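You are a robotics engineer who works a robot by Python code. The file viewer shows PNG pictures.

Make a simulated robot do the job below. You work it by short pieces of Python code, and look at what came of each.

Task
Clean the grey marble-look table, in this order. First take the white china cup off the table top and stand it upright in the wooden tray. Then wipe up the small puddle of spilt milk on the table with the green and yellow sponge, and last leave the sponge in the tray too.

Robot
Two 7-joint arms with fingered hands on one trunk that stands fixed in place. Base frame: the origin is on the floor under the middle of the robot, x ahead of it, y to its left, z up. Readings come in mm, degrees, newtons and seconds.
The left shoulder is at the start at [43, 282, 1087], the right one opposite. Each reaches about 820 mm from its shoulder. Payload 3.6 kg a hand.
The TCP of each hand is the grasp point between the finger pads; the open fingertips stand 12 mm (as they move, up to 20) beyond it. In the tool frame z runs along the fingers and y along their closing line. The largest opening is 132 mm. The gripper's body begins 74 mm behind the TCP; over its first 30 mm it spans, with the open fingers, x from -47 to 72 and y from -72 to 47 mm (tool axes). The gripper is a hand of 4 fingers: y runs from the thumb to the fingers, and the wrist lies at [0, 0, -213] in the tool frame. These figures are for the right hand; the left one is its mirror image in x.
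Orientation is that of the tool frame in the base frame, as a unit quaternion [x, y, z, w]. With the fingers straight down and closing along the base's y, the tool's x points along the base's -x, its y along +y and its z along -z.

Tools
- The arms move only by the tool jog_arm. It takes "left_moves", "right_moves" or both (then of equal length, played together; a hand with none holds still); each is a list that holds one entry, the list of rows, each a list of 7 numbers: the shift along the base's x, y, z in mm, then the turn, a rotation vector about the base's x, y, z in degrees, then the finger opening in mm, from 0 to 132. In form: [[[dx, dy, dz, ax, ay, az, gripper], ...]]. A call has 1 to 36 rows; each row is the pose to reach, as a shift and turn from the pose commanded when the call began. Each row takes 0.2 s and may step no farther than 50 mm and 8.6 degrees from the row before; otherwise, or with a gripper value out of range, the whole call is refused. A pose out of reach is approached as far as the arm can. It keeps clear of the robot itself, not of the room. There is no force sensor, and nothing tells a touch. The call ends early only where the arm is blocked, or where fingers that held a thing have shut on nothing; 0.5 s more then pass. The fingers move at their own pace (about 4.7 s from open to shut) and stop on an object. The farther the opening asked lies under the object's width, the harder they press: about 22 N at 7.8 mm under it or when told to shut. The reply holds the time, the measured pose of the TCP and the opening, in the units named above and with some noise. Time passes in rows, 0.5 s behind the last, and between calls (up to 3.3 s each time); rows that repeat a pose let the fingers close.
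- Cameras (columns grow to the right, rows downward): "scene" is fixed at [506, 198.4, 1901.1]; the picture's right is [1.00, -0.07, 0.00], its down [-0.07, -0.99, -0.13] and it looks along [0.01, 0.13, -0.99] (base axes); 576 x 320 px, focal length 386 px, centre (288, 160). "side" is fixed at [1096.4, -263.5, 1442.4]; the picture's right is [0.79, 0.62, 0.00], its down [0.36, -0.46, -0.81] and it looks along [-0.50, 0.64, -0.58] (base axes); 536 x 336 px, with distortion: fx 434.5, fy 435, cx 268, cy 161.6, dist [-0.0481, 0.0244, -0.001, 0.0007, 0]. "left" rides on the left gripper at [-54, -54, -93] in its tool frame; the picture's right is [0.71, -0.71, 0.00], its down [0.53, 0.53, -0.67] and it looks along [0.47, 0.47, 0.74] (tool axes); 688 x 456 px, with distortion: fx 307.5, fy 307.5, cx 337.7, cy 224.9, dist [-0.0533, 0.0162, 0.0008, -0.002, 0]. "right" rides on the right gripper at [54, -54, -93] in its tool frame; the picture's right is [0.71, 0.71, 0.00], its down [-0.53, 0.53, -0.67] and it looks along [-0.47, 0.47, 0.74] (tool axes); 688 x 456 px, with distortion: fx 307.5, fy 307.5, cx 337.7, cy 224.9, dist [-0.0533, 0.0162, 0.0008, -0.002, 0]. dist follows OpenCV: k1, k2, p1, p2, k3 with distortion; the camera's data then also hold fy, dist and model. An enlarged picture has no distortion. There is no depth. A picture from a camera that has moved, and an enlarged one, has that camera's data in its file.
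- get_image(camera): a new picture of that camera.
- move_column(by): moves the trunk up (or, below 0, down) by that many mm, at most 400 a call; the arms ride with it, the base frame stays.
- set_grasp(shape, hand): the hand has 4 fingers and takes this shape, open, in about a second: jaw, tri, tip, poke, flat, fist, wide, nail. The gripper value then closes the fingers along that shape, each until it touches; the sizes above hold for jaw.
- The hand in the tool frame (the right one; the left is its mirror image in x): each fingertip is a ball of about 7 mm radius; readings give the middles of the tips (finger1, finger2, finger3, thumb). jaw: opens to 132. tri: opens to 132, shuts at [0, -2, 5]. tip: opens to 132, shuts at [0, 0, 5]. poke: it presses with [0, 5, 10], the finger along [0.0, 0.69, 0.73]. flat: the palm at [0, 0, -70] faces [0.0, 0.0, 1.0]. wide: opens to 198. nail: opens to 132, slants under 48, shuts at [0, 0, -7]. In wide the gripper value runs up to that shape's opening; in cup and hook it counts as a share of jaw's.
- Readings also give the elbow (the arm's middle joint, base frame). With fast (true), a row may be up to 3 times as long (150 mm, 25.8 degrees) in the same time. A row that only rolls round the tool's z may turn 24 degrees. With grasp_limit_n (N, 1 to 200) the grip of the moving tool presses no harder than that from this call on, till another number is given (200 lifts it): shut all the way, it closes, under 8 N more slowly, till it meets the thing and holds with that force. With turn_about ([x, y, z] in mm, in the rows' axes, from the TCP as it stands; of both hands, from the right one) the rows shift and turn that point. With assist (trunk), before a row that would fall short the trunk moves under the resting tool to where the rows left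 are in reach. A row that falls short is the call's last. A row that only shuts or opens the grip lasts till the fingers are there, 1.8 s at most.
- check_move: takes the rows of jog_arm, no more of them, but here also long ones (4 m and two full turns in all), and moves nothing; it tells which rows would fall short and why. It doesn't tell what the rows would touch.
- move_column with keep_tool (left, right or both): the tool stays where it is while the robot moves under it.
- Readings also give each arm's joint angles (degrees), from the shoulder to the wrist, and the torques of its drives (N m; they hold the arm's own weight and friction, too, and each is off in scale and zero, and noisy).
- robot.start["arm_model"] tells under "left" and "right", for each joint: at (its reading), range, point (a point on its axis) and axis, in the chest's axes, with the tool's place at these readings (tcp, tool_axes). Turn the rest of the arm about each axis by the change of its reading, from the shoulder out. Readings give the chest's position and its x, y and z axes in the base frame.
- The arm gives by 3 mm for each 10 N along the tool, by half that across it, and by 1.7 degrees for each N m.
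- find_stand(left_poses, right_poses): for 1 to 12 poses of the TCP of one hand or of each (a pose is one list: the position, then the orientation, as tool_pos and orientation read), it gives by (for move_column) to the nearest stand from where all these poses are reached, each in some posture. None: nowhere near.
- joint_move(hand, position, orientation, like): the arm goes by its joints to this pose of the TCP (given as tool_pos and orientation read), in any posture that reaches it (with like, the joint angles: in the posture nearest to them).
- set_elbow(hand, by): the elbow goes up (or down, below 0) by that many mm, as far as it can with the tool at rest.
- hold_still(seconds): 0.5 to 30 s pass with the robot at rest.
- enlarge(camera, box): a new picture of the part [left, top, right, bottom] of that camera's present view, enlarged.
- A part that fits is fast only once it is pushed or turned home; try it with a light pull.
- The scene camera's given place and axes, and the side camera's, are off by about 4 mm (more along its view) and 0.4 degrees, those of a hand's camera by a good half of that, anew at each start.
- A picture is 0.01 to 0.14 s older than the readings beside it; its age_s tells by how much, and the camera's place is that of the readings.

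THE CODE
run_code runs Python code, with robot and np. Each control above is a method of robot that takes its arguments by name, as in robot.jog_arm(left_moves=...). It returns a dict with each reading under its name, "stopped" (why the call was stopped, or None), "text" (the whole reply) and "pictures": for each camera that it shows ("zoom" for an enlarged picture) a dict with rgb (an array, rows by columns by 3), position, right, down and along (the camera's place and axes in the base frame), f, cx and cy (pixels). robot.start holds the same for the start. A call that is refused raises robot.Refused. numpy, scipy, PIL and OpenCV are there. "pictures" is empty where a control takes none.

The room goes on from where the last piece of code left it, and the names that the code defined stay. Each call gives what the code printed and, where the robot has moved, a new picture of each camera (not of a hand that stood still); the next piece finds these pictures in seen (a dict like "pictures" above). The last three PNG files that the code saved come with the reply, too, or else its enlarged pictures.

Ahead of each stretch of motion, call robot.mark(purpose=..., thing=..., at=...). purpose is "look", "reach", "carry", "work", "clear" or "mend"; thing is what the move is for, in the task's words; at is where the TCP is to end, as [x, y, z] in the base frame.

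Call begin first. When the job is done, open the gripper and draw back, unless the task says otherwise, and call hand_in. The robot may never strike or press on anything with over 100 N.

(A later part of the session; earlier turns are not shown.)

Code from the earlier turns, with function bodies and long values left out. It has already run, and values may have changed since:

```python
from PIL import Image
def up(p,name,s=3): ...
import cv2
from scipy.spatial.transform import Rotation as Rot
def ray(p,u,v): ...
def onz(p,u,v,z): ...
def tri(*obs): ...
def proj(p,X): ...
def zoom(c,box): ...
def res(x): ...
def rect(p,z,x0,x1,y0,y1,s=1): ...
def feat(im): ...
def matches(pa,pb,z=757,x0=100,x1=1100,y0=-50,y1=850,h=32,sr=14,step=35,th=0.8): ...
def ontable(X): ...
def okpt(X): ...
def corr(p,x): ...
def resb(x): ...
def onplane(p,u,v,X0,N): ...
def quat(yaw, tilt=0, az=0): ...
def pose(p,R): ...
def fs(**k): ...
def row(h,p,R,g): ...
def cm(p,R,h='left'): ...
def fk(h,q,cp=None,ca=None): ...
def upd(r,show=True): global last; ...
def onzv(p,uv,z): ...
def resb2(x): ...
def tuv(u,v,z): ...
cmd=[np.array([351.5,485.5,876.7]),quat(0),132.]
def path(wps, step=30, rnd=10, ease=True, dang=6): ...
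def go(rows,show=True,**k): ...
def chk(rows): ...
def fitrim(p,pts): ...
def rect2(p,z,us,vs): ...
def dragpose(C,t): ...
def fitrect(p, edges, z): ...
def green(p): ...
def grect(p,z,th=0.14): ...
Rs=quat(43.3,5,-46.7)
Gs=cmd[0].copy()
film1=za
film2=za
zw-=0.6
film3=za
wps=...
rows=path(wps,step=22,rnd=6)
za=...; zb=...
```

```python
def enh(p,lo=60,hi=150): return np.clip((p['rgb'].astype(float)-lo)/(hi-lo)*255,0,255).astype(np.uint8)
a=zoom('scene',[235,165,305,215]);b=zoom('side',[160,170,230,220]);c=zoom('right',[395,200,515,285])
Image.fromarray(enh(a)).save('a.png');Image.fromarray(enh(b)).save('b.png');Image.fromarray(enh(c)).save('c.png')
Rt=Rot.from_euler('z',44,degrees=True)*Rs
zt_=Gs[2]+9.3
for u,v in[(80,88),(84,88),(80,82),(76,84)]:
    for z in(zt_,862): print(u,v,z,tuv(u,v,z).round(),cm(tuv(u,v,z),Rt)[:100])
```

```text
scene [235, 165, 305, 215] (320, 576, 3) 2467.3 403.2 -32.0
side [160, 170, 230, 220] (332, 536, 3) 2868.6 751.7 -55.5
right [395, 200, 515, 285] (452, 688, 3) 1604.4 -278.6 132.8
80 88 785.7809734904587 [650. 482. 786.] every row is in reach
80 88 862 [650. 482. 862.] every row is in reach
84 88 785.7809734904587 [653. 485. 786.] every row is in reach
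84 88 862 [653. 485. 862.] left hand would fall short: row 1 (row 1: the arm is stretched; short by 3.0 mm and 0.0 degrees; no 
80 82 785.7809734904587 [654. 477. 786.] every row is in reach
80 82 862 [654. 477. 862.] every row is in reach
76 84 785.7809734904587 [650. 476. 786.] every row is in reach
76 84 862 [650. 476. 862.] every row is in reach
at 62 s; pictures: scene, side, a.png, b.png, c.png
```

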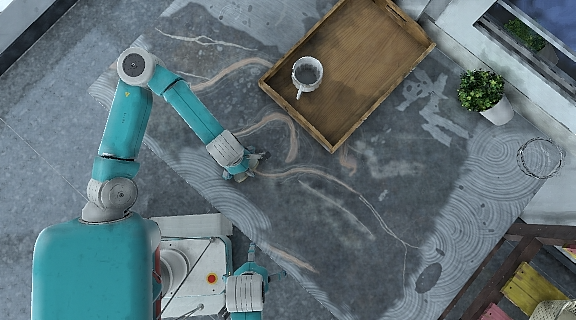

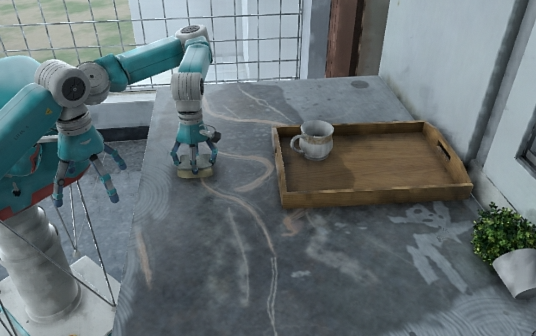

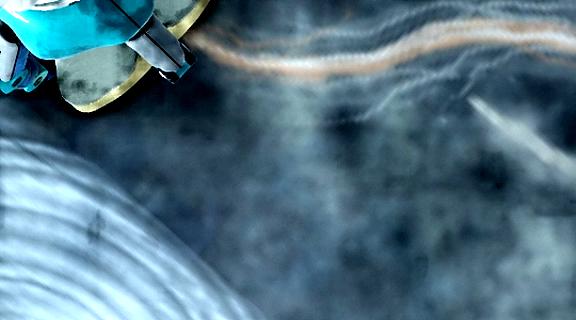

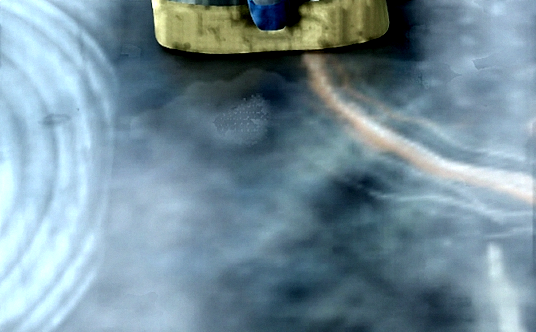

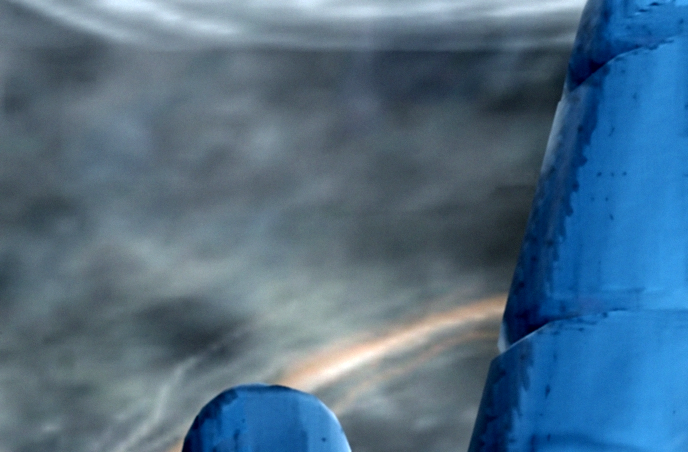

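```python
b0=b
wps=[(tuv(u,v,zw),Rs,48) for u,v in[(-218,140),(-218,-14),(-205,-14),(-205,140),(-208,170)]]
rows=path(wps,step=15,rnd=5)
if chk(rows):
    robot.mark(purpose='work',thing='puddle of spilt milk',at=wps[-1][0].round().tolist())
    r=go(rows)
a1=zoom('scene',[235,165,305,215]);b=zoom('side',[160,170,230,220])
Image.fromarray(enh(a1)).save('a.png');Image.fromarray(enh(b)).save('b.png')
d=cv2.GaussianBlur(b0['rgb'].astype(np.float32).mean(2)-b['rgb'].astype(np.float32).mean(2),(0,0),2);d-=np.median(d)
Image.fromarray(np.clip(128+d*40,0,255).astype(np.uint8)).save('d.png');print(d[120:200,170:320].mean())
```

```text
28 every row is in reach
left fingertips at the last pose, as now bent (base frame): [[407.0, 373.0, 764.0], [366.0, 365.0, 763.0], [355.0, 323.0, 764.0], [403.0, 326.0, 767.0]]
cmd [381.7 348.9 770.7] stopped None ang err [ 0.1 -0.1  0.2]
t: 67.7
left_tool_pos: [382.4, 349.2, 772.1]
left_orientation: [-0.37, 0.928, -0.04, 0.017]
left_grip_width: 49.0
left_shape: jaw
left_fingertips: [[-35.3, -0.4, 5.9], [0.0, 23.5, 6.9], [38.8, -0.7, 6.4], [0.2, -30.9, 5.7]]
left_joint angles: [56.9, 93.7, -37.9, 129.8, -81.1, 84.9, 6.5]
left_joint torques: [4.53, 9.61, 2.24, -0.3, 0.1, 0.93, -0.01]
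left_elbow: [172.4, 574.3, 978.1]
left joints allow a turn about the tool's z of: [180.0, -160.0]
trunk travel left (down, up): [-212.0, 464.0]
chest position: [39.0, -1.8, 933.7]
chest axes: [[0.9841, 0.0001, -0.1775], [0.0, 1.0, 0.0003], [0.1775, -0.0003, 0.9841]]
scene [235, 165, 305, 215] (320, 576, 3) 2467.3 403.2 -32.0
side [160, 170, 230, 220] (332, 536, 3) 2868.6 751.7 -55.5
3.6894407
at 68 s; pictures: scene, side, a.png, b.png, d.png
```

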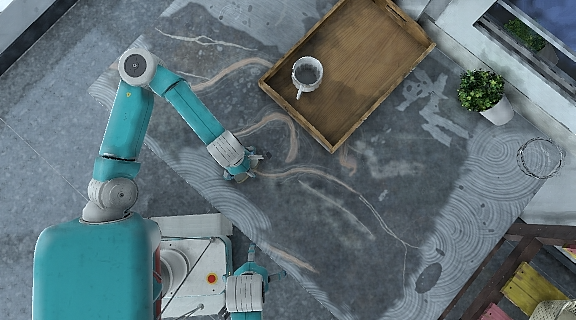

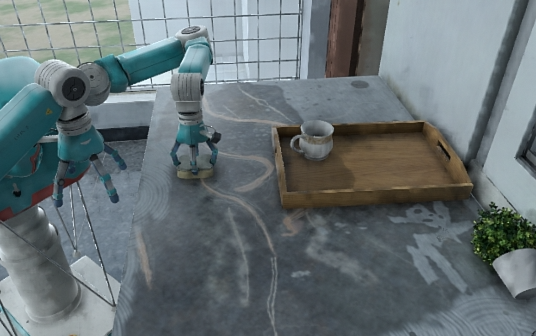

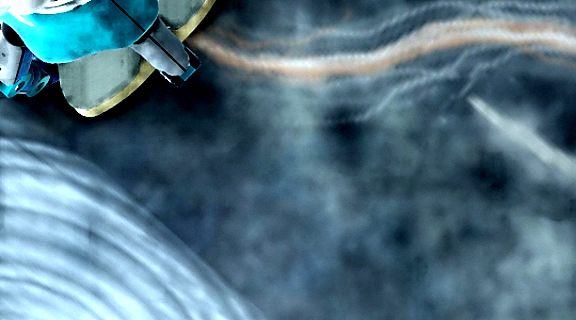

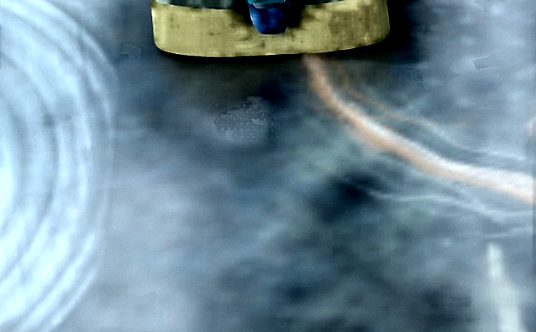

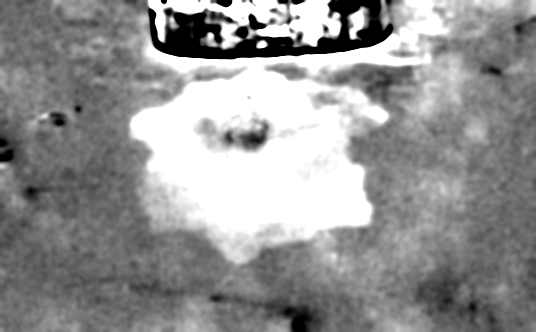

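```python
za=zoom('scene',[220,150,310,220])
g=lambda p:p['rgb'].astype(np.float32).mean(2)
D=cv2.GaussianBlur(g(film1)-g(za),(0,0),0.8);D[:100]=0;D[:140,:260]=0;D[:,:200]=0
m=(D>14).astype(np.uint8);n_,lab,st,_=cv2.connectedComponentsWithStats(m);m=(lab==1+st[1:,4].argmax()).astype(np.uint8)
from scipy.ndimage import distance_transform_edt as edt,binary_fill_holes
m=binary_fill_holes(m);sd=edt(m)-edt(~m);ok=np.ones_like(m);ok[:145]=False
for nm,p in(('1',film1),('3',film2),('7',film3),('13',za)):
    print(nm,[round(float(g(p)[ok&(sd>k)&(sd<=k+2)].mean()),1) for k in(-9,-7,-5,-3,0,2,4,6)])
```

```text
scene [220, 150, 310, 220] (320, 576, 3) 1762.3 393.1 45.7
1 [85.7, 85.9, 85.9, 88.3, 112.5, 124.3, 125.0, 125.4]
3 [86.6, 86.7, 86.8, 87.8, 99.8, 107.4, 107.3, 106.6]
7 [86.8, 86.8, 86.9, 87.3, 91.5, 94.6, 93.8, 92.9]
13 [86.9, 87.0, 87.1, 87.0, 86.7, 87.0, 85.7, 84.7]
at 68 s; pictures: 198_zoom.png
```

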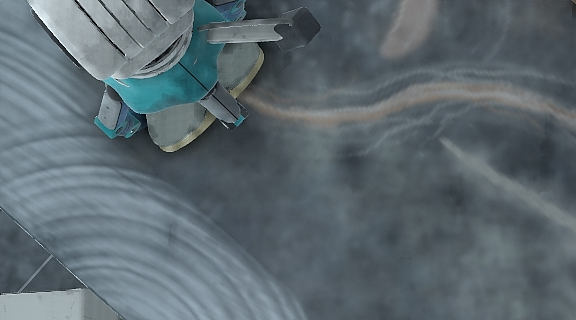

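```python
p0=cmd[0].copy();Pt=tuv(80,85,784)
Rm=Rot.from_euler('z',10,degrees=True)*Rs
rows=path([(p0+[0,0,30],Rs,48),(p0+[65,30,92],Rm,48),(tuv(79,85,862),Rt,48),(Pt+[0,0,4],Rt,48)],step=28,rnd=10)
rows.append([*rows[-1][:2],rows[-1][2]-4,*rows[-1][3:]])
if chk(rows):
    robot.mark(purpose='carry',thing='green and yellow sponge',at=Pt.round().tolist())
    r=go(rows);zb=zoom('side',[260,115,370,215]);za=zoom('scene',[200,130,310,220])
```

```text
19 every row is in reach
left fingertips at the last pose, as now bent (base frame): [[654.0, 516.0, 778.0], [629.0, 481.0, 776.0], [650.0, 441.0, 778.0], [683.0, 478.0, 781.0]]
cmd [652.  479.7 784. ] stopped None ang err [-0.1  0.1  0.2]
t: 72.0
left_tool_pos: [649.3, 478.5, 784.4]
left_orientation: [-0.691, 0.722, -0.032, 0.029]
left_grip_width: 48.0
left_shape: jaw
left_fingertips: [[-37.0, 0.3, 5.4], [-0.3, 25.7, 7.2], [39.8, 0.0, 5.7], [0.0, -31.6, 7.0]]
left_joint angles: [88.1, 54.3, -53.1, 33.5, -102.6, 94.4, -5.7]
left_joint torques: [11.34, 7.05, 1.87, 1.13, -0.08, -0.02, -0.01]
left_elbow: [346.8, 434.6, 958.9]
left joints allow a turn about the tool's z of: [160.0, -180.0]
trunk travel left (down, up): [-212.0, 464.0]
chest position: [39.3, 0.2, 933.7]
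chest axes: [[0.9843, 0.0, -0.1765], [0.0, 1.0, 0.0001], [0.1765, -0.0001, 0.9843]]
side [260, 115, 370, 215] (332, 536, 3) 1439.3 111.7 154.3
scene [200, 130, 310, 220] (320, 576, 3) 1370.7 405.3 106.7
at 72 s; pictures: scene, left, side, 201_zoom.png, 202_zoom.png
```

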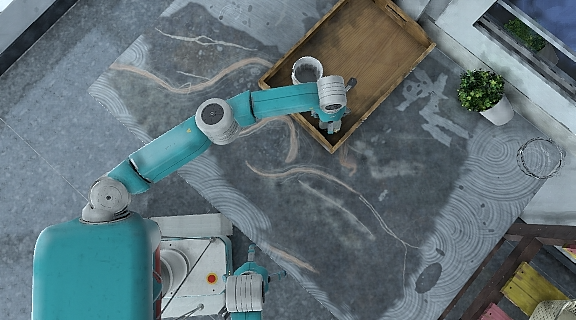

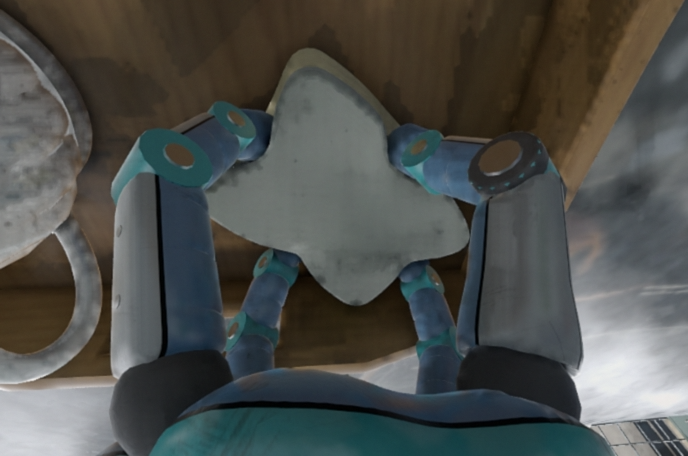

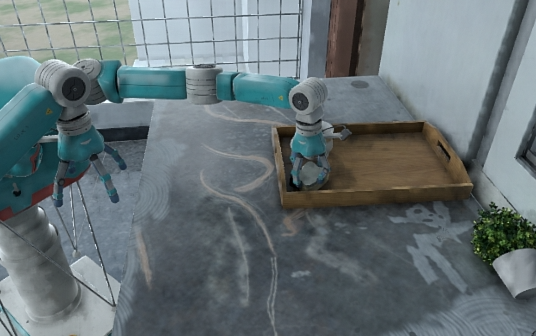

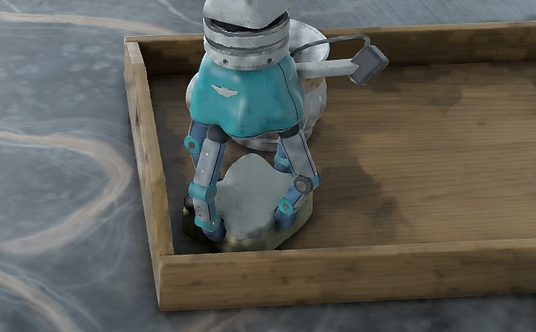

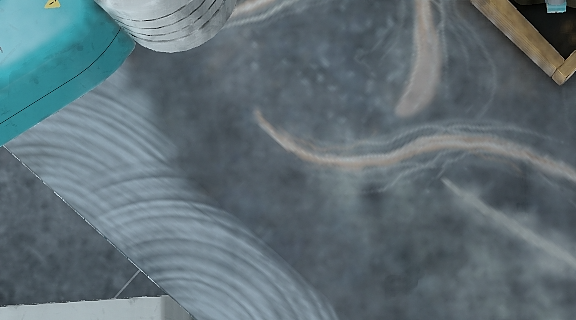

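```python
p0=cmd[0].copy();end=np.array([500,410,930.])
robot.mark(purpose='clear',thing='green and yellow sponge',at=end.tolist())
r=go([[0,0,0,0,0,0,106]]*2,show=False);print(r['left_grip_width'],r['left_fingertips'],r['stopped'])
rows=path([(p0+[0,0,68],Rt,106),(p0+[-40,-18,108],Rt,110),(end,Rt,132)],step=32,rnd=8)
if r['left_grip_width']>102 and chk(rows):
    r=go(rows);zb=zoom('side',[260,110,380,215]);za=zoom('scene',[250,40,400,160]);zz=zoom('side',[140,130,290,260])
```

```text
106.5 [[-59.8, -0.2, 5.3], [0.0, 59.8, 4.9], [60.0, 0.9, 4.3], [0.7, -60.3, 4.4]] None
11 every row is in reach
left fingertips at the last pose, as now bent (base frame): [[503.0, 470.0, 925.0], [440.0, 413.0, 920.0], [497.0, 350.0, 925.0], [560.0, 407.0, 930.0]]
cmd [500. 410. 930.] stopped None ang err [0.2 0.1 0. ]
t: 75.9
left_tool_pos: [499.9, 409.5, 930.0]
left_orientation: [-0.69, 0.723, -0.03, 0.031]
left_grip_width: 131.0
left_shape: jaw
left_fingertips: [[-73.3, -0.1, 5.1], [0.0, 73.7, 4.9], [72.1, -0.2, 5.7], [0.5, -72.5, 4.6]]
left_joint angles: [94.5, 83.5, -55.1, 90.5, -78.6, 107.5, 29.6]
left_joint torques: [8.7, 4.65, 3.91, -0.84, 0.0, 0.0, -0.05]
left_elbow: [243.8, 529.5, 1029.3]
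left joints allow a turn about the tool's z of: [200.0, -140.0]
trunk travel left (down, up): [-212.0, 464.0]
chest position: [39.3, 0.3, 933.7]
chest axes: [[0.9843, -0.0001, -0.1765], [0.0001, 1.0, 0.0], [0.1765, 0.0, 0.9843]]
side [260, 110, 380, 215] (332, 536, 3) 1370.6 103.3 162.8
scene [250, 40, 400, 160] (320, 576, 3) 1028.0 189.3 320.0
side [140, 130, 290, 260] (332, 536, 3) 1103.0 403.6 80.3
at 76 s; pictures: scene, left, side, 207_zoom.png, 208_zoom.png, 209_zoom.png
```

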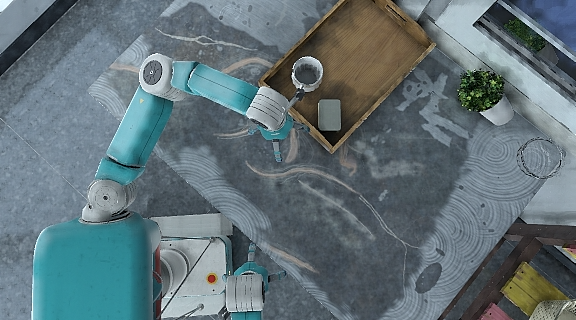

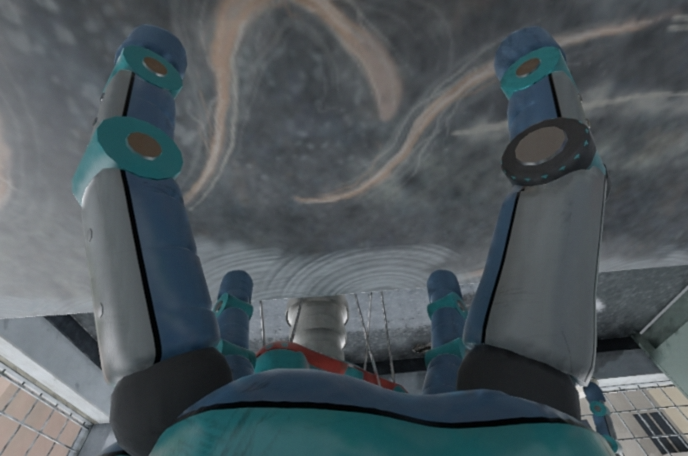

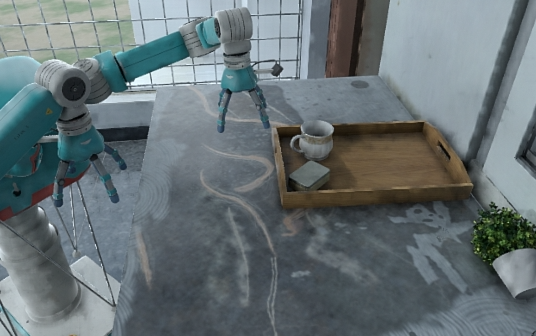

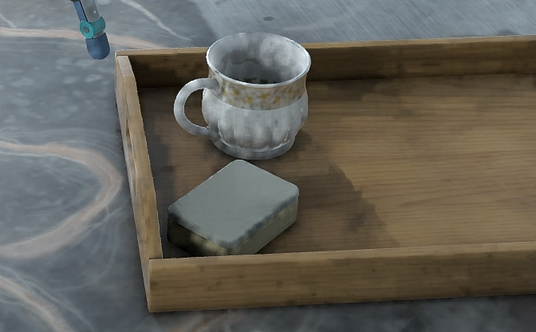

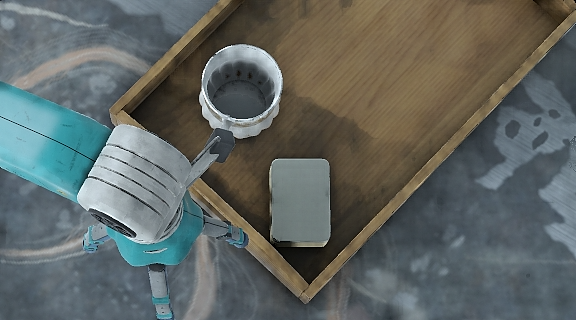

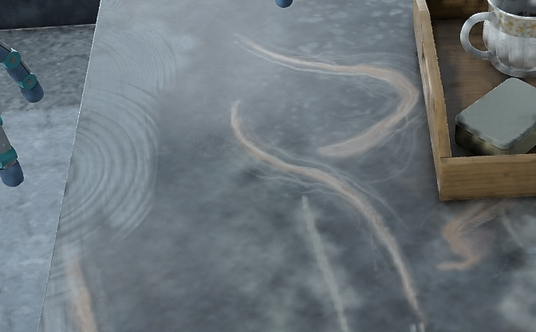

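Request:
hand_in()

```text
Handed in.
```

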